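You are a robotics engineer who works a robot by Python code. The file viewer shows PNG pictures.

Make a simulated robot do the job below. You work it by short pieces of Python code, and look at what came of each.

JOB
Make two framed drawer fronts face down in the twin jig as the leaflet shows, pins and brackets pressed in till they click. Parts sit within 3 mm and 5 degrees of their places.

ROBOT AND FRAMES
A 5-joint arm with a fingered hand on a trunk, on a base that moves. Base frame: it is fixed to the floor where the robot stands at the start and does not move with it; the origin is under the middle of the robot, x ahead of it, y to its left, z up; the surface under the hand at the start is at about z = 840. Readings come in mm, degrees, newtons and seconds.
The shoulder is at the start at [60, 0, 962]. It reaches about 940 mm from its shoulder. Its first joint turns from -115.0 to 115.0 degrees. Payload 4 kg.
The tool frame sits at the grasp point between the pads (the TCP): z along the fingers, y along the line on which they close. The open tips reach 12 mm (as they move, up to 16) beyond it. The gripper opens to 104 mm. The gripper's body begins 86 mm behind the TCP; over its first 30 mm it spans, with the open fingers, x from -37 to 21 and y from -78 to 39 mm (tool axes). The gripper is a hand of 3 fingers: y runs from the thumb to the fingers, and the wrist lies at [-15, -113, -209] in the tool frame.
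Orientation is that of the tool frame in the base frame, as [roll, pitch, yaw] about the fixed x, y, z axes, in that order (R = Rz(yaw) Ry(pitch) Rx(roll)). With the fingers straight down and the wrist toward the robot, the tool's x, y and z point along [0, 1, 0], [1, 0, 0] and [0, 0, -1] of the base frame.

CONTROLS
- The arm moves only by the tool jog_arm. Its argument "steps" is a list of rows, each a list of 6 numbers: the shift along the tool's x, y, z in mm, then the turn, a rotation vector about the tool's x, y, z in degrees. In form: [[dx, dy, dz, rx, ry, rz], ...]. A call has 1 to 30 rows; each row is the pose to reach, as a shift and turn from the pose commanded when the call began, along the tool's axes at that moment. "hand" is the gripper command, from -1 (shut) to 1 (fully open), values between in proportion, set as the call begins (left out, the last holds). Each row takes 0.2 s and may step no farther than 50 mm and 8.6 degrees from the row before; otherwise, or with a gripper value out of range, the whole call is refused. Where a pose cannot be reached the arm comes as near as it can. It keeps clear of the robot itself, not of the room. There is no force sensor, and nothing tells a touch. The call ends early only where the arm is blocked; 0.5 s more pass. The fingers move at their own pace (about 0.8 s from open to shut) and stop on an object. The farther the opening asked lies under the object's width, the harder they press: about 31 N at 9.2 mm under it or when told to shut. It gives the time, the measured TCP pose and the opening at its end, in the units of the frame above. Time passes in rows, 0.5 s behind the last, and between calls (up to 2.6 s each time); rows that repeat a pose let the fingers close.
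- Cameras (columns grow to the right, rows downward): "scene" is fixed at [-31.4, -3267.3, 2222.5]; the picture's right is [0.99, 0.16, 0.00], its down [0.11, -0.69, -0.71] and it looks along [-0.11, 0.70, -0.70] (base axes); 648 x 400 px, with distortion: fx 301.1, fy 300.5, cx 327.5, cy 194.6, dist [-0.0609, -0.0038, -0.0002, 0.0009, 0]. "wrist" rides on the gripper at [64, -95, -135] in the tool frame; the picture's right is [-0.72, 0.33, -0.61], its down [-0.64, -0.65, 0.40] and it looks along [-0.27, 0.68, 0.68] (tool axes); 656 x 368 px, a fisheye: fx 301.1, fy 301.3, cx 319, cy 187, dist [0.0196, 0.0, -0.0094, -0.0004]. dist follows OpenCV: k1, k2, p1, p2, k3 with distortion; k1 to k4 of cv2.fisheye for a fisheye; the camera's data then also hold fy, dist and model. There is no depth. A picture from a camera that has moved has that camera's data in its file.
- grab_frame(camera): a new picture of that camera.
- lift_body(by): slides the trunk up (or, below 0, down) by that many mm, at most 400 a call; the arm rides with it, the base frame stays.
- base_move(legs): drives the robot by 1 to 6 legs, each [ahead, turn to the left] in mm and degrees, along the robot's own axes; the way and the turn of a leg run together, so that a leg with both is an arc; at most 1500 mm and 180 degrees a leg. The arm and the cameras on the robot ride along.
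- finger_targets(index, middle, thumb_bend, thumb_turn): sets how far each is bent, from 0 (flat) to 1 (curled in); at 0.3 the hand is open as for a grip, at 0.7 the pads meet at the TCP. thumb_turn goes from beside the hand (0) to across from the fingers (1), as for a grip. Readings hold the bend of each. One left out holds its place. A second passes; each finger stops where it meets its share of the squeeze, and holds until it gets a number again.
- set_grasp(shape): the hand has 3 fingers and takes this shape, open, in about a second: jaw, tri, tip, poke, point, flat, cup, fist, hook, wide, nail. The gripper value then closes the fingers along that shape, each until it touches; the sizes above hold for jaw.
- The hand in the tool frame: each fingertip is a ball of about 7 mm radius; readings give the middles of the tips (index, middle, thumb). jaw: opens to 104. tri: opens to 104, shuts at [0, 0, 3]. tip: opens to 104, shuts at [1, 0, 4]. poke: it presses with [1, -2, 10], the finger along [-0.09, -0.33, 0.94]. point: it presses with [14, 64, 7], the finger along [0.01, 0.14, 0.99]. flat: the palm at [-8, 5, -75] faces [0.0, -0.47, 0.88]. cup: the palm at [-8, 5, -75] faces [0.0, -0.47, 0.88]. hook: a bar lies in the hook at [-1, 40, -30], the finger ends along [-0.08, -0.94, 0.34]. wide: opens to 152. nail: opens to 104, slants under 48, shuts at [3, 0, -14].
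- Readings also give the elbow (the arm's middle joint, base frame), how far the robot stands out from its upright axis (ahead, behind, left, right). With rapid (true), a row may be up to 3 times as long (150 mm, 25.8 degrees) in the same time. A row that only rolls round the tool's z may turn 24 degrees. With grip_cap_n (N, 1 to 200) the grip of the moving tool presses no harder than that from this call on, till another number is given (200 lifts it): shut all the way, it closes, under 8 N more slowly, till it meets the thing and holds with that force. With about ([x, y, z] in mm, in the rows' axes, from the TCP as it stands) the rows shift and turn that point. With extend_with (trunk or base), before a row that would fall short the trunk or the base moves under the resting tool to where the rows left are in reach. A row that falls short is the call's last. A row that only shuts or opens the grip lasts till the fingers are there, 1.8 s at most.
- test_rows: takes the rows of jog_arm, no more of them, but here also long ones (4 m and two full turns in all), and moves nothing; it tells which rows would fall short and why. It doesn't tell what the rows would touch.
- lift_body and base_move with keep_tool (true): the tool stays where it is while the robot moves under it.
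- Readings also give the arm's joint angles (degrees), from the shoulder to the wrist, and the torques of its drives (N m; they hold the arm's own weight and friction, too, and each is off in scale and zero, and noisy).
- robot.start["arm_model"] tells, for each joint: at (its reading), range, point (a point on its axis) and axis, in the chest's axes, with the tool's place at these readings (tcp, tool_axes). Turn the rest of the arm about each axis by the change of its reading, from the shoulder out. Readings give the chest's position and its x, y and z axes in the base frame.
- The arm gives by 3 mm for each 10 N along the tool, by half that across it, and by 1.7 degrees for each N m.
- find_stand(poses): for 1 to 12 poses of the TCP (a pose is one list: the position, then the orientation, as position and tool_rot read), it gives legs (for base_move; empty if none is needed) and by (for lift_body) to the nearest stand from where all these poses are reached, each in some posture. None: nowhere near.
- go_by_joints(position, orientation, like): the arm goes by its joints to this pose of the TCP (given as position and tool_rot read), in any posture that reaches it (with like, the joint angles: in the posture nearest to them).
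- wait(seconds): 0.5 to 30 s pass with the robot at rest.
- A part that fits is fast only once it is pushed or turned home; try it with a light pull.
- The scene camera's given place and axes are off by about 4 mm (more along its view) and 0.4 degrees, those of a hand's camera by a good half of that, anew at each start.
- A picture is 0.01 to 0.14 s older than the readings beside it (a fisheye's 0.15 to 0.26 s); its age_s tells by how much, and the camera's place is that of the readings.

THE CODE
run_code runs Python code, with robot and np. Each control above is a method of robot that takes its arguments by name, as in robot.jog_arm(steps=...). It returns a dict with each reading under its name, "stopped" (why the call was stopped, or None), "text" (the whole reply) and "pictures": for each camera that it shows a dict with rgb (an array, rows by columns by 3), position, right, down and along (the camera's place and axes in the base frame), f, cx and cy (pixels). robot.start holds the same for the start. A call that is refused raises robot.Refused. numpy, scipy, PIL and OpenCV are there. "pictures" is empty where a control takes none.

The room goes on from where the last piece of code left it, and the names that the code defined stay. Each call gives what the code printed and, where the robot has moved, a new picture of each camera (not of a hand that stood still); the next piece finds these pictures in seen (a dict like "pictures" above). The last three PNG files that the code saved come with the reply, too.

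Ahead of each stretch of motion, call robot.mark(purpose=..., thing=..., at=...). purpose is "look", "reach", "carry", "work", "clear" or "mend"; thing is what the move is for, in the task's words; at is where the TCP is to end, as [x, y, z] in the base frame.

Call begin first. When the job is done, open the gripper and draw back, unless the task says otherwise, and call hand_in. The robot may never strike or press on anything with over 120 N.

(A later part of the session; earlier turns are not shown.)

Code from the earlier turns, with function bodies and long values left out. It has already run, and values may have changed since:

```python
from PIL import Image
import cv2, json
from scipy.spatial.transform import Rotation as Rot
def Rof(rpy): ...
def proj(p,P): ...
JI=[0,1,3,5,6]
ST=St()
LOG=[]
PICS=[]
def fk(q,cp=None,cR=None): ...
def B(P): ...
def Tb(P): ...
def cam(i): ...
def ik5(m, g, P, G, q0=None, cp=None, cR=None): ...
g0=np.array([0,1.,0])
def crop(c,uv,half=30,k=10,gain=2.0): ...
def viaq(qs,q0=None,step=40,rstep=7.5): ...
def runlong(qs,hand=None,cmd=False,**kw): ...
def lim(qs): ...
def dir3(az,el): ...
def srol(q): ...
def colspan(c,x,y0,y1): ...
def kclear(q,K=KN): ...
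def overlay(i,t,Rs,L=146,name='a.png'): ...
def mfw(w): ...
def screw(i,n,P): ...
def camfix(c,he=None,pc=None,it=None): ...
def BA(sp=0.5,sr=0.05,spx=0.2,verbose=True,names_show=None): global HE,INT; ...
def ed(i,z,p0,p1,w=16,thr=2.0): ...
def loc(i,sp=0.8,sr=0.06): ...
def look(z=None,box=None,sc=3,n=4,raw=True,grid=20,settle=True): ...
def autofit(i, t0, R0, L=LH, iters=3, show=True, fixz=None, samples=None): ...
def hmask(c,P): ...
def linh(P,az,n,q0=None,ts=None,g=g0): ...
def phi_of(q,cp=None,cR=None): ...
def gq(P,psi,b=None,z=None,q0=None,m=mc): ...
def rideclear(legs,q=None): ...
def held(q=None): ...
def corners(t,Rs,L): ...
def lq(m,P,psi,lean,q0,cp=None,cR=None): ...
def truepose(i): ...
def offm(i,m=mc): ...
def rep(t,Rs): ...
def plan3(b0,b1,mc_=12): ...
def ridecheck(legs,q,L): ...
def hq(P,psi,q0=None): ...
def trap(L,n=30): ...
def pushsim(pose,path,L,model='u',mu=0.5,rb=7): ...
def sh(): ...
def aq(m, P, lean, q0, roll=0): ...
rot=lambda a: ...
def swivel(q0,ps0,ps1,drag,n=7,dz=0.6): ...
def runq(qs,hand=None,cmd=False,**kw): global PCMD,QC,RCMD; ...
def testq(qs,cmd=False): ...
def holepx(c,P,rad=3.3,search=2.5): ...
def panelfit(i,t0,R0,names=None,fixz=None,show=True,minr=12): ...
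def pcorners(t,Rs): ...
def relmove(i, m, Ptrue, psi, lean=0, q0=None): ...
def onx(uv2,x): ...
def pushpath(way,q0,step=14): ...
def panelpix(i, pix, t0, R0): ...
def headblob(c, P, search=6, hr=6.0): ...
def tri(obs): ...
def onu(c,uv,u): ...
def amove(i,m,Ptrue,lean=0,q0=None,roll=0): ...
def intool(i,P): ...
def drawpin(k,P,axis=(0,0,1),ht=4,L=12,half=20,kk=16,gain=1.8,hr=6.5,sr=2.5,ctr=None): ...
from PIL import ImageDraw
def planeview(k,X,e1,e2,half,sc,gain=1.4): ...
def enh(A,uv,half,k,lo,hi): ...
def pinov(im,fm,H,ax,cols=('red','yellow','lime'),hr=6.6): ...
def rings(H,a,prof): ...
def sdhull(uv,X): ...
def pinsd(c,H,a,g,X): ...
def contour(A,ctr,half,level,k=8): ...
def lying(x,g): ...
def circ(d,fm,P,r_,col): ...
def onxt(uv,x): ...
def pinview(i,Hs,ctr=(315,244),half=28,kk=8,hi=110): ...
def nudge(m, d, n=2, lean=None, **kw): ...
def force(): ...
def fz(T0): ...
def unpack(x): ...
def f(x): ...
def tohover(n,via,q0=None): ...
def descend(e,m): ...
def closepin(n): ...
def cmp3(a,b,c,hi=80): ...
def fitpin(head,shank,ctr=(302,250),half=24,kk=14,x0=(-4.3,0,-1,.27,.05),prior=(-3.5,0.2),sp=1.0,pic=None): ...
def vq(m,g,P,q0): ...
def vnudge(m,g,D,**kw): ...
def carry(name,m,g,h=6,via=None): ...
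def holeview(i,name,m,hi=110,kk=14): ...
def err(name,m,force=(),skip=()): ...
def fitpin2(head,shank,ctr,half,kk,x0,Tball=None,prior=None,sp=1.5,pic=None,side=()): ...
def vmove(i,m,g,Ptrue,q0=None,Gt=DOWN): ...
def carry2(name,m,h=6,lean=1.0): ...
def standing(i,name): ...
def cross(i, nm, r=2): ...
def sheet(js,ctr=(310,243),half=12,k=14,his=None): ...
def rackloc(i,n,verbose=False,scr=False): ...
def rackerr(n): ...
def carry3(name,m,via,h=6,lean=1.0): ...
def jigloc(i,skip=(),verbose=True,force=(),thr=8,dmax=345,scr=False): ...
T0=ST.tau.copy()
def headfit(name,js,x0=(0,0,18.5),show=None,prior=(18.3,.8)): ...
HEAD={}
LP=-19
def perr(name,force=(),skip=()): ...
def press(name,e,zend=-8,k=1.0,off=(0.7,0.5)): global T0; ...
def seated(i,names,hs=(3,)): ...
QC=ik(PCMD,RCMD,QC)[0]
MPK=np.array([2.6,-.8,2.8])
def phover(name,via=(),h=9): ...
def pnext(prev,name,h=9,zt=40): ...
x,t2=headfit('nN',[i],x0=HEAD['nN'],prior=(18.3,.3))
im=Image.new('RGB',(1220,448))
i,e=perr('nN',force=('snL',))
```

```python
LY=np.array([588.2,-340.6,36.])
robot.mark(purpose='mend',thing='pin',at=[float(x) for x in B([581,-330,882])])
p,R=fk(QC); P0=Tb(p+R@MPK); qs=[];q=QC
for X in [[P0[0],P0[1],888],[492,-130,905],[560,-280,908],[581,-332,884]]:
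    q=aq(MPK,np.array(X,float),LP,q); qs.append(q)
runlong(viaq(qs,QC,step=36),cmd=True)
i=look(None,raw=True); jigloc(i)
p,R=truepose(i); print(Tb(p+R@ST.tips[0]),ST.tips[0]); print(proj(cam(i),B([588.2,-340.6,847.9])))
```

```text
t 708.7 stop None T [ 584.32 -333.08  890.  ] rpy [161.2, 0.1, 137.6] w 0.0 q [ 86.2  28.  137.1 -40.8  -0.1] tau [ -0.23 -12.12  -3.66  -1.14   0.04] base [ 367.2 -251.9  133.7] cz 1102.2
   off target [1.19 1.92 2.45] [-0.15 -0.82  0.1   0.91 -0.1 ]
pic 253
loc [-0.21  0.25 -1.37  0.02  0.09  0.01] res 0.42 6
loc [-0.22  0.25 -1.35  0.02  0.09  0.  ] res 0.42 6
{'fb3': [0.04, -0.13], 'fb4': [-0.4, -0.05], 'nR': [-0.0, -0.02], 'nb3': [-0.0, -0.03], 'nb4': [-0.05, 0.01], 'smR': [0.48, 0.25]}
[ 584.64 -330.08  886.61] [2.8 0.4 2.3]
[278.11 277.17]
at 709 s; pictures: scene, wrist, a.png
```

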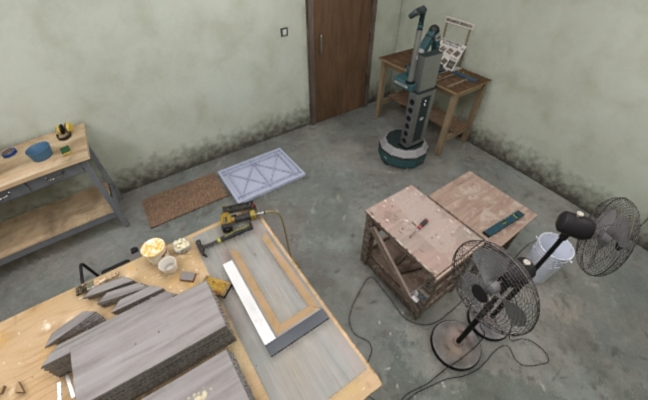

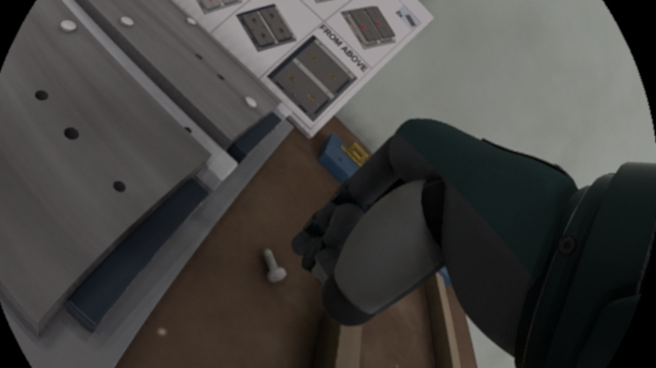

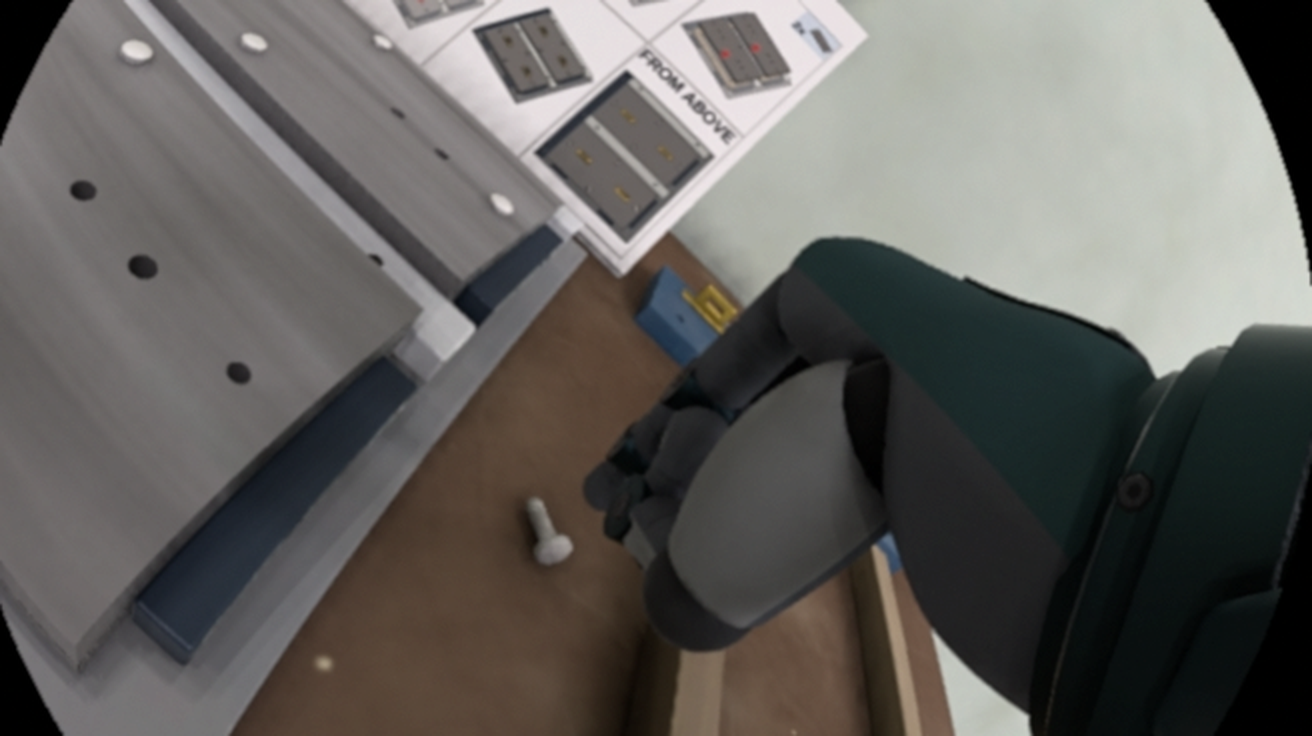

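```python
from scipy.optimize import minimize
ZT=840.8; DIP=np.arcsin((6.65-2.95)/(21.75-3))
def lyp(x):
    d=np.array([np.cos(np.radians(x[2]))*np.cos(DIP),np.sin(np.radians(x[2]))*np.cos(DIP),-np.sin(DIP)])
    return np.array([x[0],x[1],ZT+6.65*np.cos(DIP)+3*np.sin(DIP)]),d
def pinmask(c,Hh,a,org,size,k):
    M=np.zeros((size*k,size*k),np.uint8)
    for prof in ([(6.65,0.3),(6.65,2.7),(6.2,0),(6.2,3)],[(2.95,3),(2.95,21.75),(2.5,23.3),(1.5,24.3),(.3,24.7)]):
        uv=(proj(c,rings(Hh,a,prof))-org+.5)*k-.5; cv2.fillConvexPoly(M,cv2.convexHull((uv*16).astype(np.int32)),255,cv2.LINE_AA,4)
    return M
def lyfit(i,x0,half=30,valid=None,show=True):
    c=cam(i); Hh,d=lyp(x0); org=np.round(proj(c,B(Hh+10*d))).astype(int)-half; S=2*half
    A=PICS[i]['rgb'][org[1]:org[1]+S,org[0]:org[0]+S].astype(np.float32)
    F=A[...,2]-.55*A[...,0]; V=np.ones((S,S),bool) if valid is None else valid(*np.meshgrid(np.arange(S)+org[0],np.arange(S)+org[1]))
    lo=np.median(F[V]); hi=np.percentile(F[V],97); F=np.clip((F-lo)/(hi-lo)*1.25,0,1)
    def cost(x):
        Hh,d=lyp(x); M=cv2.resize(pinmask(c,B(Hh),B(d),org,S,6),(S,S),interpolation=cv2.INTER_AREA)/255.
        return (((cv2.GaussianBlur(M,(0,0),.8)-F)**2)[V]).sum()
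    r=minimize(cost,x0,method='Nelder-Mead',options=dict(initial_simplex=np.array(x0)+np.array([[0,0,0],[2,0,0],[0,2,0],[0,0,10.]]),xatol=.02,fatol=.01))
    Hh,d=lyp(r.x); t=np.array(enh(PICS[i]['rgb'],org+half-.5,half,11,5,90)); M=pinmask(c,B(Hh),B(d),org,S,11)
    for ct in cv2.findContours((M>127).astype(np.uint8),cv2.RETR_LIST,cv2.CHAIN_APPROX_NONE)[0]: t[ct[::4,0,1],ct[::4,0,0]]=(255,0,0)
    im=Image.new('RGB',(2*S*11,S*11)); im.paste(Image.fromarray(t),(0,0)); im.paste(Image.fromarray((F*V*255).astype(np.uint8)).resize((S*11,S*11)),(S*11,0)); im.save('a.png')
    print('pin',r.x,'cost %.1f'%r.fun,'tip',(Hh+21.75*d).round(1)); return r.x
LY=lyfit(253,LY,half=24,valid=lambda x,y:x<291)
```

```text
pin [ 588.73 -340.     35.3 ] cost 9.1 tip [ 606.1 -327.7  843.6]
at 709 s; pictures: a.png
```

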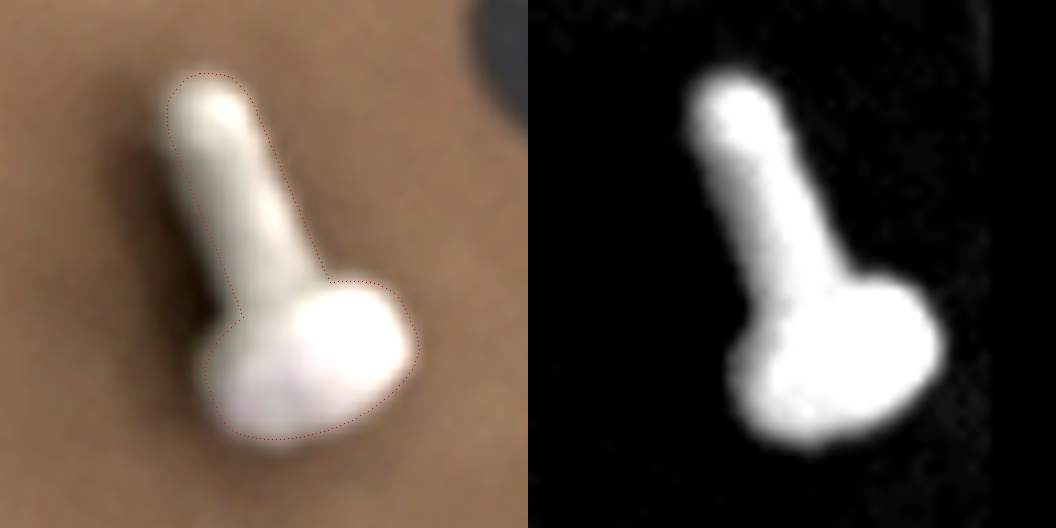

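```python
def arcpt(x,th,D=29,s=2.3,lat=13.4):
    a=np.radians(x[2]); piv=np.array(x[:2])+D*np.array([np.cos(a),np.sin(a)]); b=a+np.radians(th)
    return piv+np.array([[np.cos(b),-np.sin(b)],[np.sin(b),np.cos(b)]])@np.array([-(D-s),lat])
p,R=truepose(253); P0=Tb(p+R@ST.tips[0]); S0=arcpt(LY,0,lat=18); print(S0)
robot.mark(purpose='mend',thing='pin',at=[float(x) for x in B([*S0,852])])
nudge(ST.tips[0].copy(),[np.r_[S0,z]-P0 for z in (874,861,853,850.3)],lean=LP)
i=look(None,raw=False); jigloc(i); p,R=truepose(i); P0=Tb(p+R@ST.tips[0]); print(P0,ST.tips[0],ST.tau)
c=cam(i); t,fm=crop(c,(305,250),30,11,2.2); d=ImageDraw.Draw(t); circ(d,fm,ST.tips[0],6.75,'lime'); t.save('a.png')
```

```text
[ 580.21 -323.98]
t 710.4 stop None T [ 579.96 -326.79  851.2 ] rpy [161.4, 0.1, 138.3] w 0.0 q [ 85.5  35.1 136.1 -47.   -0.2] tau [ -0.81 -12.4   -3.28  -1.11   0.1 ] base [ 367.3 -251.9  133.7] cz 1102.2
   off target [0.83 0.86 2.69] [-0.11 -0.59 -0.1   0.9  -0.2 ]
pic 254
loc [ 0.87  1.63 -0.72 -0.05 -0.02 -0.04] res 0.14 5
loc [ 0.87  1.62 -0.71 -0.05 -0.02 -0.04] res 0.13 5
{'fb3': [0.05, 0.21], 'fb4': [-0.03, -0.14], 'nR': [-0.01, -0.01], 'nb3': [0.04, 0.01], 'nb4': [-0.01, 0.0]}
[ 580.84 -323.79  849.76] [2.8 0.4 2.3] [ -0.66 -12.76  -3.19  -1.03   0.09]
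at 711 s; pictures: scene, wrist, a.png
```

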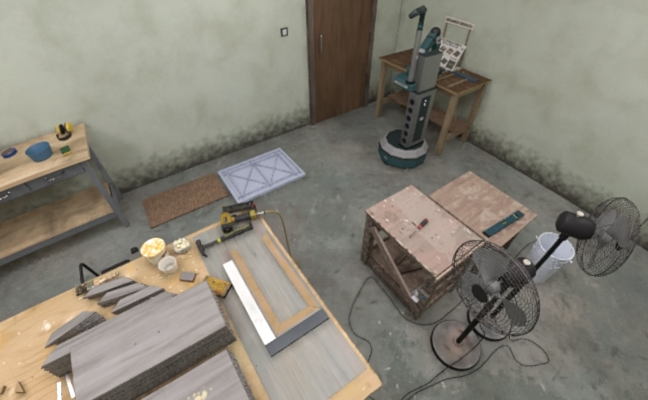

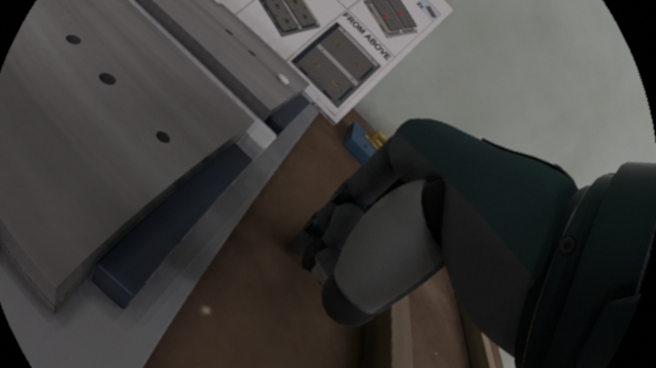

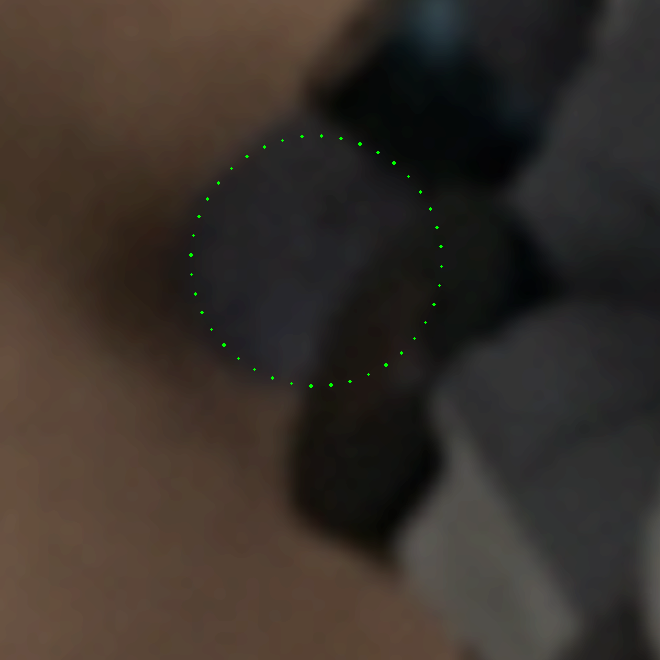

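```python
ths=np.arange(0,46,5.0); D=[np.r_[arcpt(LY,0,lat=15.3),849.3]-P0]+[np.r_[arcpt(LY,t),849.1]-P0 for t in ths]
robot.mark(purpose='mend',thing='pin',at=[float(x) for x in B(P0+D[-1])])
T0=ST.tau.copy(); nudge(ST.tips[0].copy(),D,lean=LP)
i=look(None,raw=False); jigloc(i); p,R=truepose(i); P0=Tb(p+R@ST.tips[0]); print(P0,arcpt(LY,45),ST.tips[0],fz(T0))
c=cam(i); t,fm=crop(c,(300,230),45,8,2.2); t.save('a.png')
```

```text
t 713.6 stop None T [ 593.67 -350.6   851.8 ] rpy [161.3, 0.2, 135.5] w 0.0 q [ 88.3  35.8 133.9 -45.4  -0.3] tau [ -0.43 -12.16  -3.54  -1.14   0.04] base [ 367.3 -251.9  133.7] cz 1102.2
   off target [0.71 0.58 2.82] [-0.09 -0.62 -0.13  1.07 -0.3 ]
pic 255
loc [ 0.37 -0.51 -0.41 -0.14  0.07 -0.1 ] res 0.11 4
loc [ 0.37 -0.51 -0.41 -0.14  0.07 -0.1 ] res 0.11 4
{'fb3': [0.14, -0.02], 'fb4': [0.08, 0.15], 'nR': [-0.01, -0.01], 'nb4': [0.01, -0.02]}
[ 594.57 -347.68  849.32] [ 594.69 -347.3 ] [2.8 0.4 2.3] [ 0.1  0.1 -0.3]
at 714 s; pictures: scene, wrist, a.png
```

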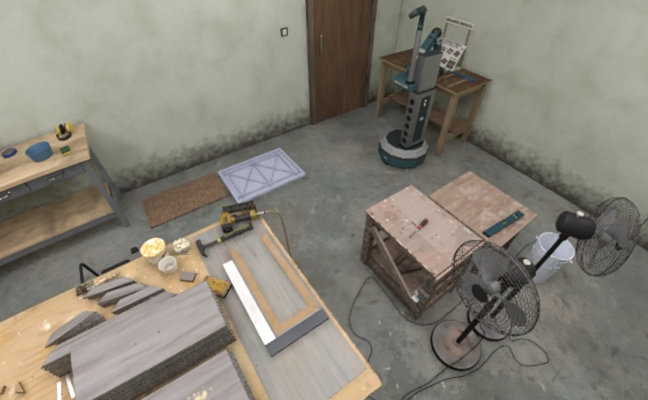

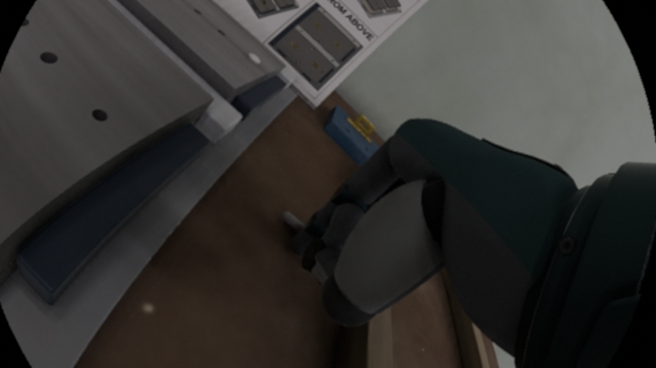

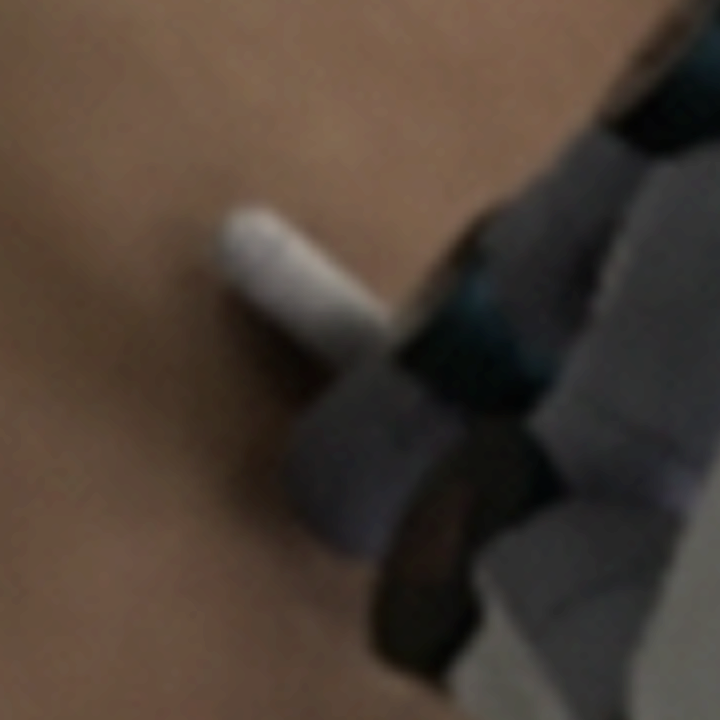

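```python
LY2=lyfit(255,[608,-350,80],half=26,valid=lambda x,y:(x+y)<528)
a=np.radians(LY2[2]); print('ball in pin frame',np.array([[np.cos(a),np.sin(a)],[-np.sin(a),np.cos(a)]])@(P0[:2]-LY2[:2]))
```

```text
pin [ 609.93 -354.65   79.42] cost 12.3 tip [ 613.8 -333.7  843.6]
ball in pin frame [ 4.03 16.38]
at 714 s; pictures: a.png
```

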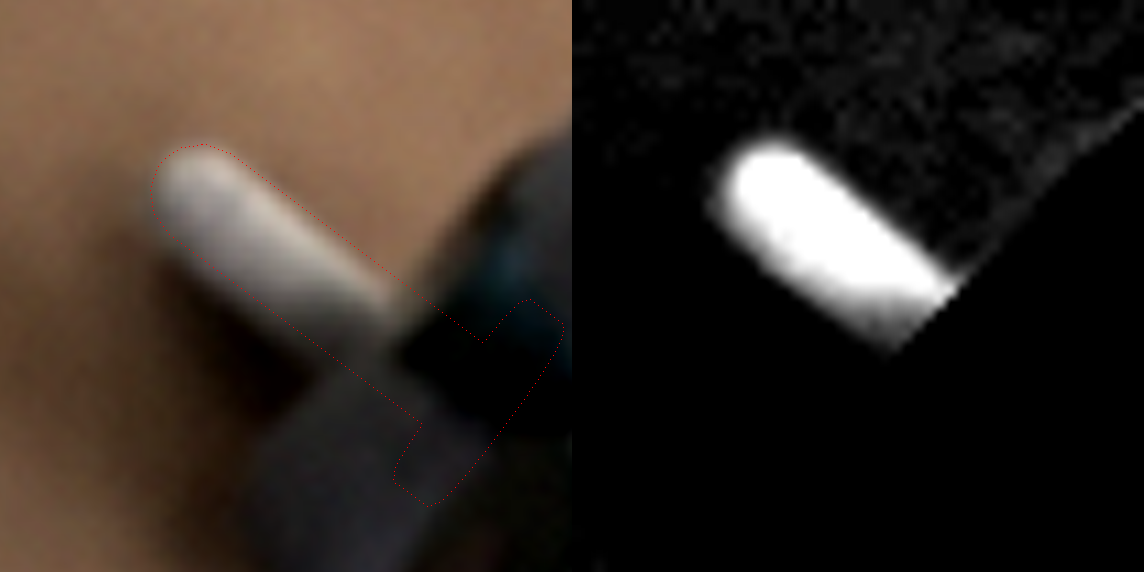

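```python
ths=np.r_[-2,np.arange(3,46,5.0),47,49.5,51]; D=[np.r_[arcpt(LY2,t,D=35,s=2.8),849.2]-P0 for t in ths]
robot.mark(purpose='mend',thing='pin',at=[float(x) for x in B(P0+D[-1])])
T0=ST.tau.copy(); nudge(ST.tips[0].copy(),D,lean=LP)
i=look(None,raw=False); jigloc(i); p,R=truepose(i); P0=Tb(p+R@ST.tips[0]); print(P0,ST.tips[0],fz(T0))
c=cam(i); t,fm=crop(c,(300,230),45,8,2.2); t.save('b.png')
a=np.radians(LY2[2]); piv=LY2[:2]+36*np.array([np.cos(a),np.sin(a)]); x0=np.r_[piv-36*np.array([np.cos(np.radians(133)),np.sin(np.radians(133))]),133]
LY3=lyfit(i,x0,half=26,valid=lambda x,y:(x+y)<526)
```

```text
t 717.0 stop None T [ 625.51 -355.21  848.9 ] rpy [161.3, 0.3, 135.0] w 0.0 q [ 88.9  37.8 127.9 -41.4  -0.4] tau [ -0.73 -13.6   -3.78  -1.14   0.08] base [ 367.3 -251.9  133.7] cz 1102.2
   off target [1.08 1.44 2.5 ] [-0.18 -0.51 -0.2   1.02 -0.4 ]
pic 256
loc [-0.39 -0.19 -1.78  0.21  0.03 -0.1 ] res 0.7 4
loc [-0.4  -0.21 -1.74  0.2   0.03 -0.1 ] res 0.71 4
{'fb3': [-0.46, -0.47], 'fb4': [-0.76, 0.01], 'nR': [-0.02, -0.02], 'smR': [0.74, 0.39]}
[ 628.17 -351.51  847.24] [2.8 0.4 2.3] [-0.6  0.2  0.1]
pin [ 640.24 -346.06  126.25] cost 40.2 tip [ 627.6 -328.9  843.6]
at 718 s; pictures: scene, wrist, b.png, a.png
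```

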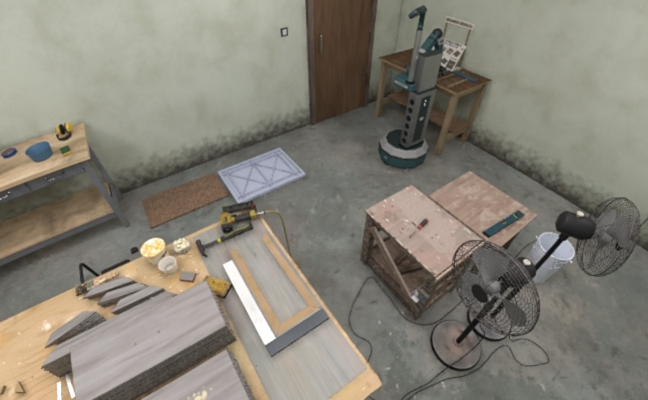

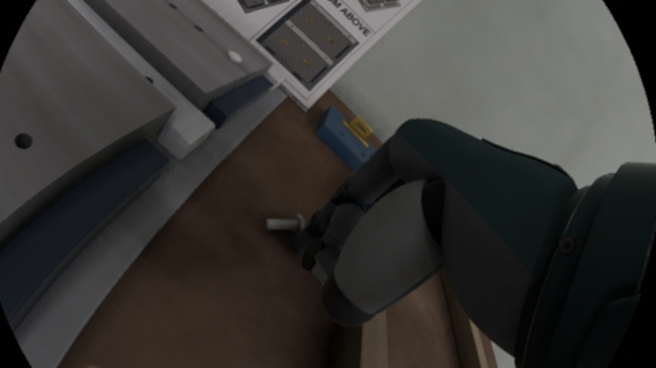

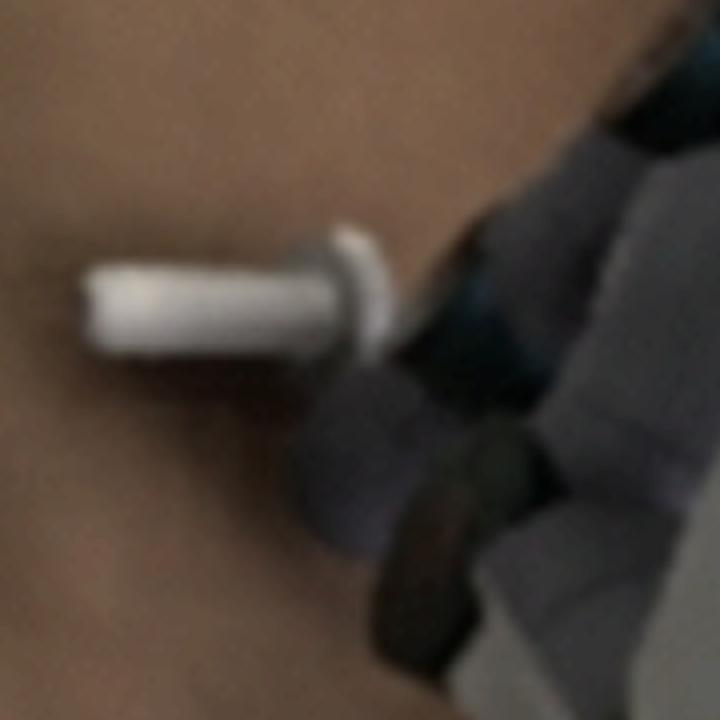

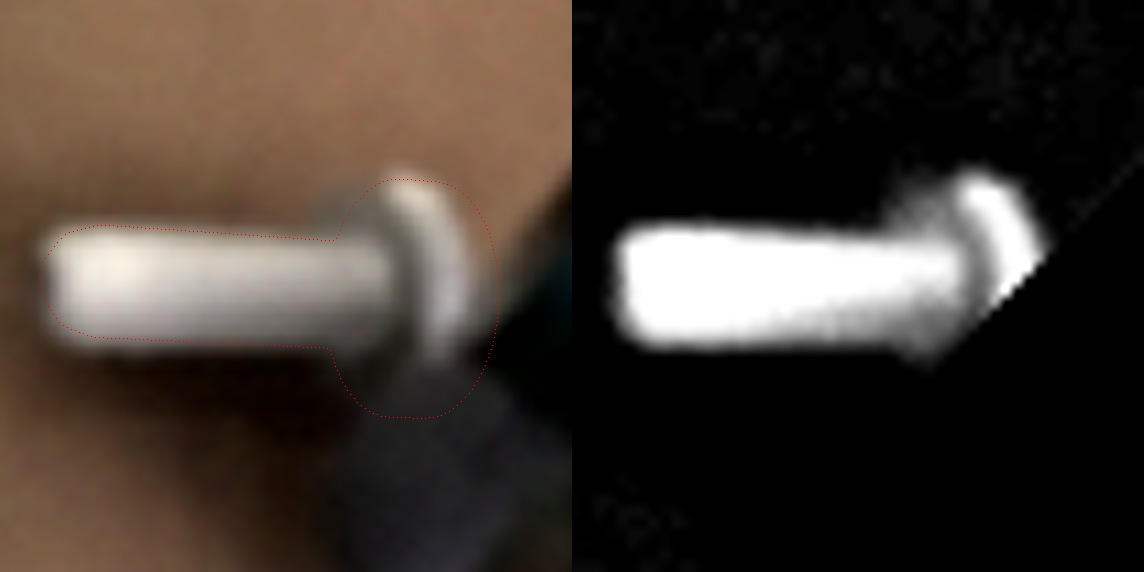

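```python
print(g0)
q=aq(np.array([0,0,3.]),np.array([636,-342,848.]),0,ST.q)
p0,R0=fk(q); p1,R1=fk(q+[0,0,0,0,1]); print('roll axis in tool',Rot.from_matrix(R0.T@R1).as_rotvec(degrees=True))
for psi in (-45,-36,20,38,45):
    qq,e_=ik5(np.array([0,0,3.]),np.array([0,1.,0]),B([636,-342,848.]),B([np.cos(np.radians(psi)),np.sin(np.radians(psi)),0]),q); p,R=fk(qq); z=Tb(R[:,2])
    print(psi,qq,round(e_,2),'z az %.0f tilt %.0f'%(np.degrees(np.arctan2(z[1],z[0])),np.degrees(np.arccos(-z[2]))),'x',Tb(R[:,0]))
for k in range(233,252):
    L=LOG[k]; print(k,L['clock'],L['shape'],Tb(np.array(L['position'],float)),L['gripper_width'],np.array(L['fingertips'])[[0,2]].ravel())
```

```text
[0. 1. 0.]
roll axis in tool [-0.   0.6  0.8]
-45 [ 90.11  43.09 128.59 -49.34  61.49] 0.0 z az 45 tilt 48 x [0.47 0.47 0.74]
-36 [ 89.87  38.17 124.73 -30.83  47.11] 0.0 z az 54 tilt 33 x [0.49 0.68 0.54]
20 [ 86.05  36.14 115.95 -10.95 -20.67] 0.0 z az -70 tilt 13 x [-0.33  0.92 -0.22]
38 [ 84.47  36.35 120.85 -22.94 -42.7 ] 0.0 z az -52 tilt 29 x [-0.54  0.69 -0.49]
45 [ 83.84  37.4  124.02 -32.34 -52.25] 0.0 z az -45 tilt 38 x [-0.56  0.56 -0.61]
233 442.8 tip [ 824.13 -608.32  906.8 ] 95.0 [  2.   51.8   4.1  -1.2 -55.2   2.9]
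234 446.8 tip [ 827.85 -611.08  882.2 ] 23.5 [ -0.2  18.8   3.6  -0.2 -20.1   2.7]
235 447.3 tip [ 827.76 -609.6   880.8 ] 23.5 [ -0.2  18.8   3.6  -0.2 -20.1   2.7]
236 448.7 tip [ 827.49 -610.31  870.2 ] 23.7 [ -0.2  18.8   3.6  -0.2 -20.1   2.7]
237 449.2 tip [ 827.35 -610.45  870.2 ] 23.7 [ -0.2  18.8   3.6  -0.2 -20.1   2.7]
238 451.3 tip [ 828.84 -610.64  868.7 ] 10.4 [  1.1   9.9   3.8  -0.3 -13.5   2.5]
239 451.8 tip [ 828.76 -610.57  868.7 ] 10.6 [  1.1   9.9   3.8  -0.1 -13.2   1.5]
240 454.3 tip [ 827.93 -611.57  903.1 ] 10.1 [  1.3   8.4   3.    0.1 -11.8   2.7]
241 454.8 tip [ 828.07 -611.43  903.3 ] 10.1 [  1.3   8.4   3.    0.1 -11.8   2.7]
242 458.6 tip [ 540.15 -233.71  904.5 ] 6.4 [  0.7   8.2   4.    0.7 -10.9   1.5]
243 459.1 tip [ 539.79 -233.36  904.6 ] 6.4 [  0.7   8.2   4.    0.7 -10.9   1.5]
244 459.6 tip [ 539.86 -233.29  904.6 ] 6.5 [  0.7   8.2   4.    0.  -11.3   2.3]
245 461.1 tip [ 545.57 -345.71  897.4 ] 6.5 [  0.7   8.2   4.    0.  -11.3   2.3]
246 461.6 tip [ 546.   -345.99  897.3 ] 6.5 [  0.7   8.2   4.    0.  -11.3   2.3]
247 464.8 tip [ 551.75 -383.93  875.6 ] 0.0 [ 1.8  4.1  4.5 -0.5 -5.9  2.9]
248 465.3 tip [ 551.82 -384.    875.6 ] 0.0 [ 1.8  4.1  4.5 -0.5 -5.9  2.9]
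249 466.5 tip [ 564.1  -394.47  903.4 ] 0.0 [ 1.8  2.8  3.8 -3.7 -4.5  1.5]
250 467.4 jaw [ 563.89 -394.83  903.3 ] 96.5 [  4.9  54.2   4.3  -1.3 -51.5   3.6]
251 470.6 jaw [ 826.2  -573.06  883.5 ] 27.8 [  6.5  19.8   4.1   0.5 -20.4   3. ]
at 718 s; pictures: none, as the robot has not moved
```

```python
nl=[j for j in range(len(PICS)) if 'tips' in PICS[j] and PICS[j]['tips'][0,2]<-10 and PICS[j]['tips'][0,1]<40]
print([(j,PICS[j]['tips'][[0,2],1].tolist()) for j in nl])
for k,L in enumerate(LOG):
    if L['shape']=='nail' and Tb(np.array(L['position'],float))[2]<850:
        R=Rof(L['tool_rot']); t=np.array(L['fingertips']); P=np.array(L['position'],float)
        print(k,L['gripper_width'],(P+t[[0,2]]@R.T)[:,2].round(1)-840.8,'tilt %.0f'%np.degrees(np.arccos(-R[2,2])),np.array(L['joint torques'])[JI],L['bend'])
```

```text
[(16, [30.7, -30.4]), (45, [30.1, -30.8]), (46, [30.1, -30.8]), (47, [30.1, -30.7]), (48, [22.5, -24.0]), (49, [22.3, -24.0]), (50, [21.7, -23.3]), (51, [21.7, -23.6]), (52, [23.2, -23.9]), (53, [23.2, -23.9]), (54, [22.0, -24.1]), (55, [31.1, -31.3]), (56, [31.1, -31.3]), (57, [31.1, -31.3]), (58, [21.8, -25.0]), (59, [21.8, -25.0]), (60, [21.8, -24.7]), (61, [31.6, -30.8]), (62, [31.6, -30.8]), (63, [31.6, -30.8]), (64, [31.6, -30.8]), (65, [31.6, -30.8]), (66, [23.9, -25.0]), (67, [23.9, -25.0]), (68, [22.1, -25.2]), (69, [22.1, -25.2]), (70, [22.1, -25.2]), (71, [22.1, -25.2]), (72, [22.1, -25.2]), (73, [29.5, -31.0]), (74, [29.5, -31.0]), (75, [29.5, -31.3]), (76, [29.5, -31.3]), (77, [29.5, -31.3]), (78, [21.4, -24.8]), (79, [21.4, -24.8]), (80, [21.4, -24.8]), (81, [23.0, -23.5]), (82, [21.1, -25.7]), (83, [30.2, -30.2]), (87, [30.0, -31.2]), (88, [20.8, -25.5]), (89, [20.8, -24.5]), (90, [20.8, -24.5]), (91, [20.8, -24.5]), (92, [29.8, -31.4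]), (93, [29.8, -31.4]), (94, [21.7, -24.3]), (95, [21.7, -24.3]), (96, [21.7, -24.3]), (97, [30.1, -30.9]), (98, [30.1, -30.9]), (99, [22.2, -25.4]), (100, [22.2, -25.4]), (101, [30.0, -30.4]), (102, [30.0, -30.4])]
72 45.2 [8.1 9.1] tilt 0 [ -1.05 -19.    -6.08  -0.46   0.07] [0.61, 0.93, 0.39, 1.0]
73 45.2 [8. 9.] tilt 0 [ -0.64 -21.65  -7.08  -0.86   0.08] [0.61, 0.93, 0.39, 1.0]
74 33.1 [ 9.  10.7] tilt 0 [ -0.6  -21.87  -7.34  -0.84   0.08] [0.7, 0.96, 0.5, 1.0]
75 32.0 [7.9 7.8] tilt 0 [ -0.31 -21.    -7.57  -0.83   0.03] [0.7, 0.99, 0.5, 1.0]
82 31.4 [14.6 17.7] tilt 1 [-0.88 -8.8  -2.78 -0.49  0.05] [0.7, 0.98, 0.5, 1.0]
83 31.4 [14.5 17.7] tilt 0 [-0.64 -9.47 -2.56 -0.56  0.03] [0.7, 0.98, 0.5, 1.0]
84 31.8 [18.2 18.7] tilt 0 [-1.37 -9.67 -2.03 -0.46  0.07] [0.7, 0.98, 0.5, 1.0]
85 31.8 [18.1 18.6] tilt 0 [-0.92 -9.32 -2.33 -0.5   0.05] [0.7, 0.98, 0.5, 1.0]
89 45.5 [21.5 21.5] tilt 18 [ -0.68 -20.38  -6.8   -0.94   0.12] [0.6, 0.93, 0.39, 1.0]
90 45.5 [21.8 21.7] tilt 18 [ -0.53 -20.39  -6.89  -0.85   0.08] [0.6, 0.93, 0.39, 1.0]
91 45.5 [8.9 8.7] tilt 18 [ -0.9  -20.4   -7.07  -0.81   0.06] [0.6, 0.93, 0.39, 1.0]
92 33.1 [8.1 9.6] tilt 18 [ -0.57 -19.88  -6.87  -0.96   0.07] [0.7, 0.94, 0.48, 1.0]
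111 47.8 [6.9 9.2] tilt 39 [ -0.59 -20.64  -6.86  -1.02   0.08] [0.6, 0.93, 0.39, 1.0]
112 37.0 [6.6 9.2] tilt 39 [ -0.44 -20.71  -6.77  -0.75   0.06] [0.68, 0.93, 0.43, 1.0]
132 45.5 [ 8.4 10.2] tilt 35 [ -0.79 -22.41  -8.05  -0.94   0.08] [0.61, 0.93, 0.39, 1.0]
133 31.9 [ 7.9 10.4] tilt 35 [ -0.74 -22.85  -7.71  -1.01   0.07] [0.71, 0.96, 0.49, 1.0]
148 49.5 [21.2 21.7] tilt 3 [ -0.71 -16.79  -5.46  -0.84   0.08] [0.6, 0.94, 0.39, 1.0]
149 46.1 [21.4 22.7] tilt 4 [ -0.48 -16.86  -5.76  -0.82   0.06] [0.61, 0.93, 0.4, 1.0]
150 47.4 [7.4 8.2] tilt 4 [ -0.49 -16.9   -5.41  -0.92   0.03] [0.6, 0.93, 0.39, 1.0]
151 32.3 [8.6 8.4] tilt 4 [ -0.58 -17.06  -5.5   -0.8    0.07] [0.7, 0.95, 0.49, 1.0]
156 32.0 [20.9 21.3] tilt 18 [ -0.92 -16.97  -5.8   -0.98   0.08] [0.7, 0.98, 0.49, 1.0]
157 32.0 [21.  21.4] tilt 18 [ -0.91 -17.34  -5.9   -0.92   0.07] [0.7, 0.98, 0.49, 1.0]
162 46.8 [6.7 7.1] tilt 1 [ -0.45 -20.79  -7.12  -0.91   0.09] [0.61, 0.93, 0.39, 1.0]
163 31.8 [6.7 7.9] tilt 1 [ -0.57 -20.72  -7.25  -0.87   0.06] [0.71, 0.95, 0.49, 1.0]
164 30.5 [ 9.9 10.6] tilt 34 [ -1.11 -17.21  -5.52  -0.7   -0.04] [0.7, 0.97, 0.5, 1.0]
173 44.9 [7.4 8.5] tilt 3 [  0.   -21.91  -8.02  -0.76   0.02] [0.6, 0.93, 0.39, 1.0]
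174 33.7 [7.7 8.9] tilt 3 [ -0.41 -22.12  -7.91  -0.86   0.06] [0.7, 0.95, 0.47, 1.0]
at 718 s; pictures: none, as the robot has not moved
```

```python
im=Image.new('RGB',(1344,896))
for k,j in enumerate([16,45,55,83,92,101]):
    A=PICS[j]['rgb']; t=enh(A,(330,235),80,2.8,3,110); d=ImageDraw.Draw(t); fm=lambda p:((np.array(p)-[250,155])*2.8-.5)
    for tp in PICS[j]['tips'][[0,2]]: circ(d,fm,tp,6.75,'lime')
    d.text((4,4),str(j),fill='yellow'); im.paste(t,(448*(k%3),448*(k//3)))
im.save('a.png')
```

```text
at 718 s; pictures: a.png
```

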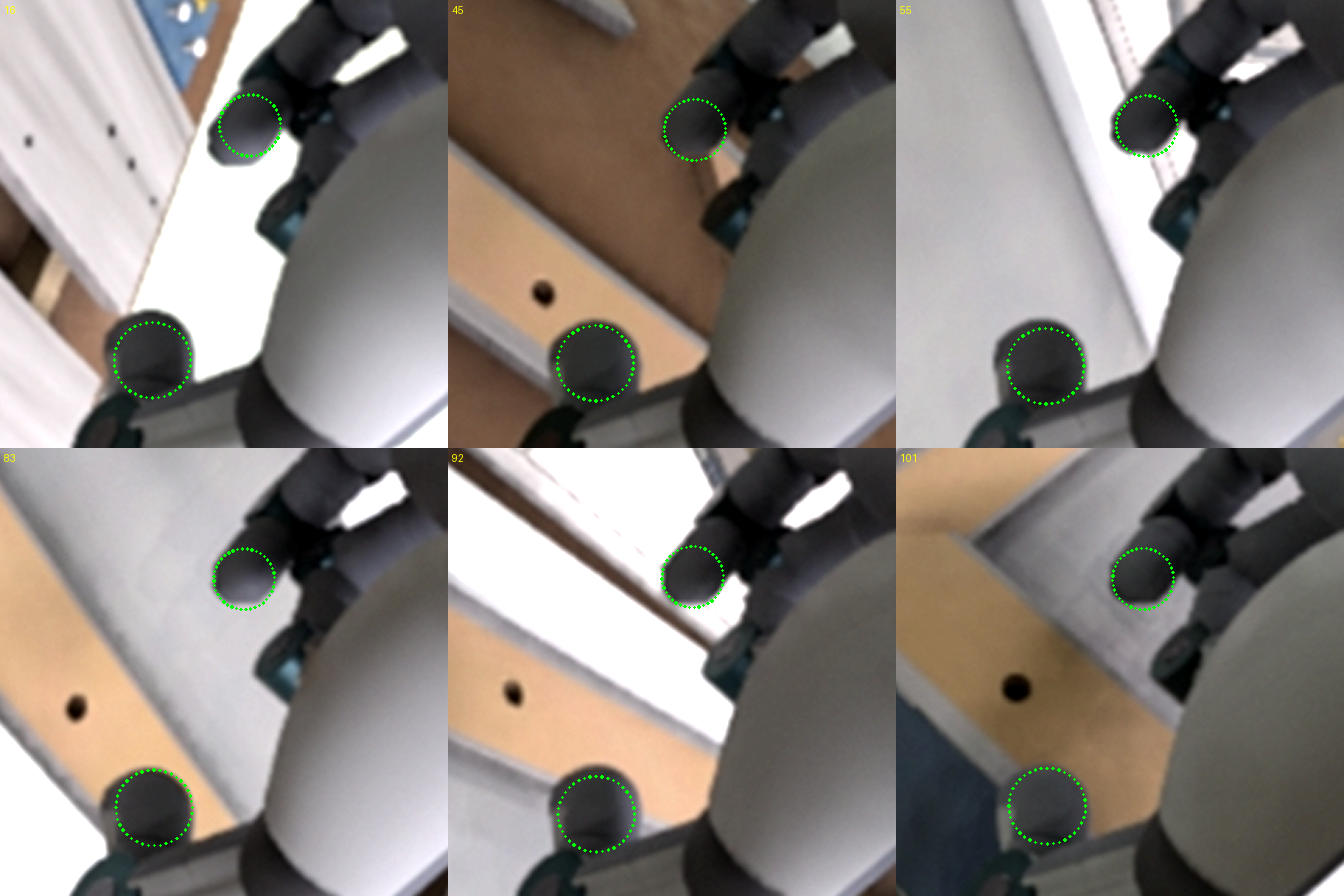

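```python
js=[j for j in range(128,146) if PICS[j]['tips'][1,2]<-30]
print([(j,Tb(PICS[j]['tp']).round().tolist(),PICS[j]['tips'][[0,2],1].tolist()) for j in js])
js=js[-8:]
im=Image.new('RGB',(1344,672))
for k,j in enumerate(js):
    A=PICS[j]['rgb']; t=enh(A,(305,245),42,4,3,110); d=ImageDraw.Draw(t); d.text((4,4),str(j),fill='yellow'); im.paste(t,(336*(k%4),336*(k//4)))
im.save('a.png')
```

```text
[(129, [828.0, -610.0, 881.0], [18.8, -20.1]), (130, [827.0, -610.0, 870.0], [18.8, -20.1]), (131, [829.0, -611.0, 869.0], [9.9, -13.2]), (132, [828.0, -611.0, 903.0], [8.4, -11.8]), (133, [540.0, -233.0, 905.0], [8.2, -10.9]), (134, [546.0, -346.0, 897.0], [8.2, -11.3]), (135, [552.0, -384.0, 876.0], [4.1, -5.9]), (136, [552.0, -384.0, 876.0], [4.1, -5.9])]
at 718 s; pictures: a.png
```

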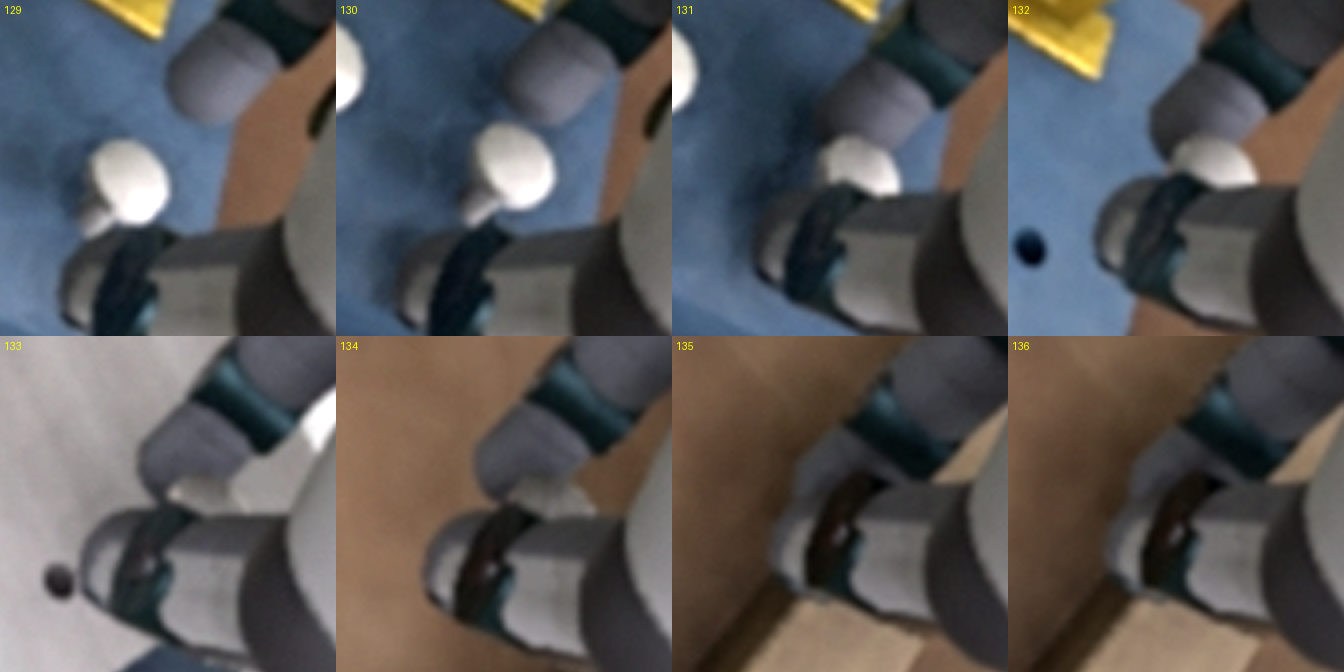

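```python
PL=23.0
def setL(L):
    global PL,DIP
    PL=L; DIP=np.arcsin((6.65-2.95)/(L-.6-3))
def pinmask(c,Hh,a,org,size,k):
    M=np.zeros((size*k,size*k),np.uint8)
    for prof in ([(6.65,0.5),(6.65,2.8),(6.1,0),(6.4,3)],[(2.95,3),(2.95,PL-.7),(2.3,PL)]):
        uv=(proj(c,rings(Hh,a,prof))-org+.5)*k-.5; cv2.fillConvexPoly(M,cv2.convexHull((uv*16).astype(np.int32)),255,cv2.LINE_AA,4)
    return M
def lyfit(i,x0,half=30,valid=None,show=True,gain=1.6):
    c=cam(i); Hh,d=lyp(x0); org=np.round(proj(c,B(Hh+10*d))).astype(int)-half; S=2*half
    A=PICS[i]['rgb'][org[1]:org[1]+S,org[0]:org[0]+S].astype(np.float32)
    V=np.ones((S,S),bool) if valid is None else valid(*np.meshgrid(np.arange(S)+org[0],np.arange(S)+org[1]))
    lum=A.mean(2); rb=np.median((A[...,2]/(A[...,0]+1))[V]); F=A[...,2]-rb*A[...,0]
    ref=cv2.dilate(np.maximum(F,0)*V,np.ones((5,5),np.uint8)); F=np.clip(F/np.maximum(ref,np.percentile(F[V],98)*.35),0,1)
    def cost(x):
        Hh,d=lyp(x); M=cv2.resize(pinmask(c,B(Hh),B(d),org,S,6),(S,S),interpolation=cv2.INTER_AREA)/255.
        return (((cv2.GaussianBlur(M,(0,0),.8)-F)**2)[V]).sum()
    r=minimize(cost,x0,method='Nelder-Mead',options=dict(initial_simplex=np.array(x0)+np.array([[0,0,0],[2,0,0],[0,2,0],[0,0,10.]]),xatol=.02,fatol=.01))
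    Hh,d=lyp(r.x); t=np.array(enh(PICS[i]['rgb'],org+half-.5,half,11,5,90)); M=pinmask(c,B(Hh),B(d),org,S,11)
    for ct in cv2.findContours((M>127).astype(np.uint8),cv2.RETR_LIST,cv2.CHAIN_APPROX_NONE)[0]: t[ct[::2,0,1],ct[::2,0,0]]=(255,0,0)
    im=Image.new('RGB',(2*S*11,S*11)); im.paste(Image.fromarray(t),(0,0)); im.paste(Image.fromarray((F*V*255).astype(np.uint8)).resize((S*11,S*11)),(S*11,0)); im.save('a.png')
    print('pin',r.x,'cost %.1f'%r.fun,'tip',(Hh+PL*d).round(1)); return r.x
for L in (22,23,24,25):
    setL(L); print(L); lyfit(253,LY,half=24,valid=lambda x,y:x<291); x=lyfit(256,LY3,half=26,valid=lambda x,y:(x+y)<526)
setL(23); LY3=lyfit(256,LY3,half=26,valid=lambda x,y:(x+y)<526)
```

```text
22
pin [ 588.61 -339.78   36.22] cost 19.5 tip [ 606.  -327.   843.5]
pin [ 639.28 -345.01  126.76] cost 33.3 tip [ 626.4 -327.7  843.5]
23
pin [ 588.36 -339.81   35.84] cost 17.7 tip [ 606.7 -326.6  843.5]
pin [ 639.84 -345.52  127.32] cost 33.4 tip [ 626.1 -327.6  843.5]
24
pin [ 588.15 -339.85   35.59] cost 19.2 tip [ 607.3 -326.1  843.5]
pin [ 640.33 -345.79  128.33] cost 35.6 tip [ 625.7 -327.3  843.5]
25
pin [ 587.94 -339.9    35.44] cost 23.8 tip [ 608.  -325.6  843.5]
pin [ 640.92 -346.46  128.49] cost 39.2 tip [ 625.6 -327.2  843.5]
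pin [ 639.84 -345.52  127.32] cost 33.4 tip [ 626.1 -327.6  843.5]
at 718 s; pictures: a.png
```

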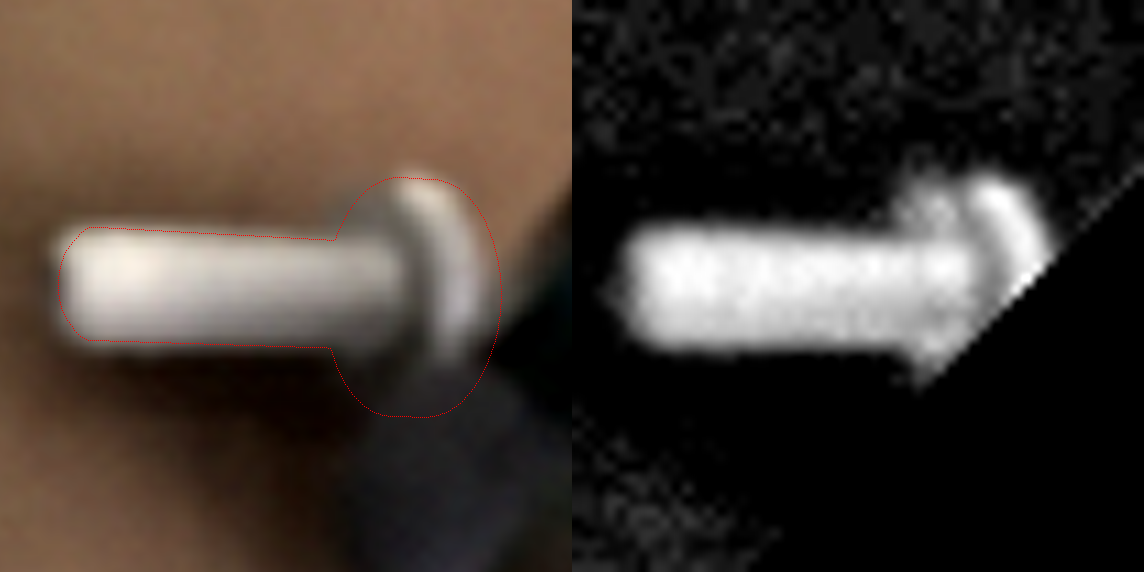

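```python
P0=np.array([628.0,-351.6,848.6])
A=lambda t,lat,z: np.r_[arcpt(LY3,t,D=35.5,s=2.0,lat=lat),z]
W=[A(0,16,850),A(0,15,859),A(0,8,866),A(0,-6,867),A(0,-16,863),A(0,-19,855),A(0,-18.5,850),A(0,-15.5,849.3)]
W+=[A(-t,-13.4,849.2) for t in np.r_[np.arange(0,62,5.5),63.5,66.5,68.5]]
robot.mark(purpose='mend',thing='pin',at=[float(x) for x in B(W[-1])])
T0=ST.tau.copy(); nudge(ST.tips[0].copy(),[w-P0 for w in W],lean=LP)
i=look(None,raw=False); jigloc(i); p,R=truepose(i); P0=Tb(p+R@ST.tips[0]); print(P0,W[-1],ST.tips[0],fz(T0))
a=np.radians(LY3[2]); piv=LY3[:2]+36*np.array([np.cos(a),np.sin(a)]); x0=np.r_[piv-36*np.array([np.cos(np.radians(56)),np.sin(np.radians(56))]),56]
LY4=lyfit(i,x0,half=30,valid=lambda x,y:x<292)
```

```text
t 722.5 stop None T [ 610.41 -357.31  850.8 ] rpy [161.0, 0.3, 134.6] w 0.0 q [ 89.1  36.8 131.  -43.8  -0.2] tau [ -0.41 -13.71  -3.41  -1.13   0.07] base [ 367.3 -251.9  133.7] cz 1102.2
   off target [0.91 0.88 2.72] [-0.1  -0.46 -0.04  0.5  -0.2 ]
pic 257
loc [-0.64 -0.51 -1.86  0.02 -0.02  0.08] res 0.1 3
loc [-0.62 -0.43 -1.95  0.03 -0.01  0.09] res 0.11 3
{'fb3': [0.1, 0.08], 'fb4': [0.23, -0.11], 'nR': [0.01, 0.01]}
[ 612.1  -353.87  849.43] [ 612.43 -352.89  849.2 ] [2.8 0.4 2.3] [ 0.  -0.   0.3]
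pin [ 598.97 -349.61   59.81] cost 33.3 tip [ 610.3 -330.1  843.5]
at 723 s; pictures: scene, wrist, a.png
```

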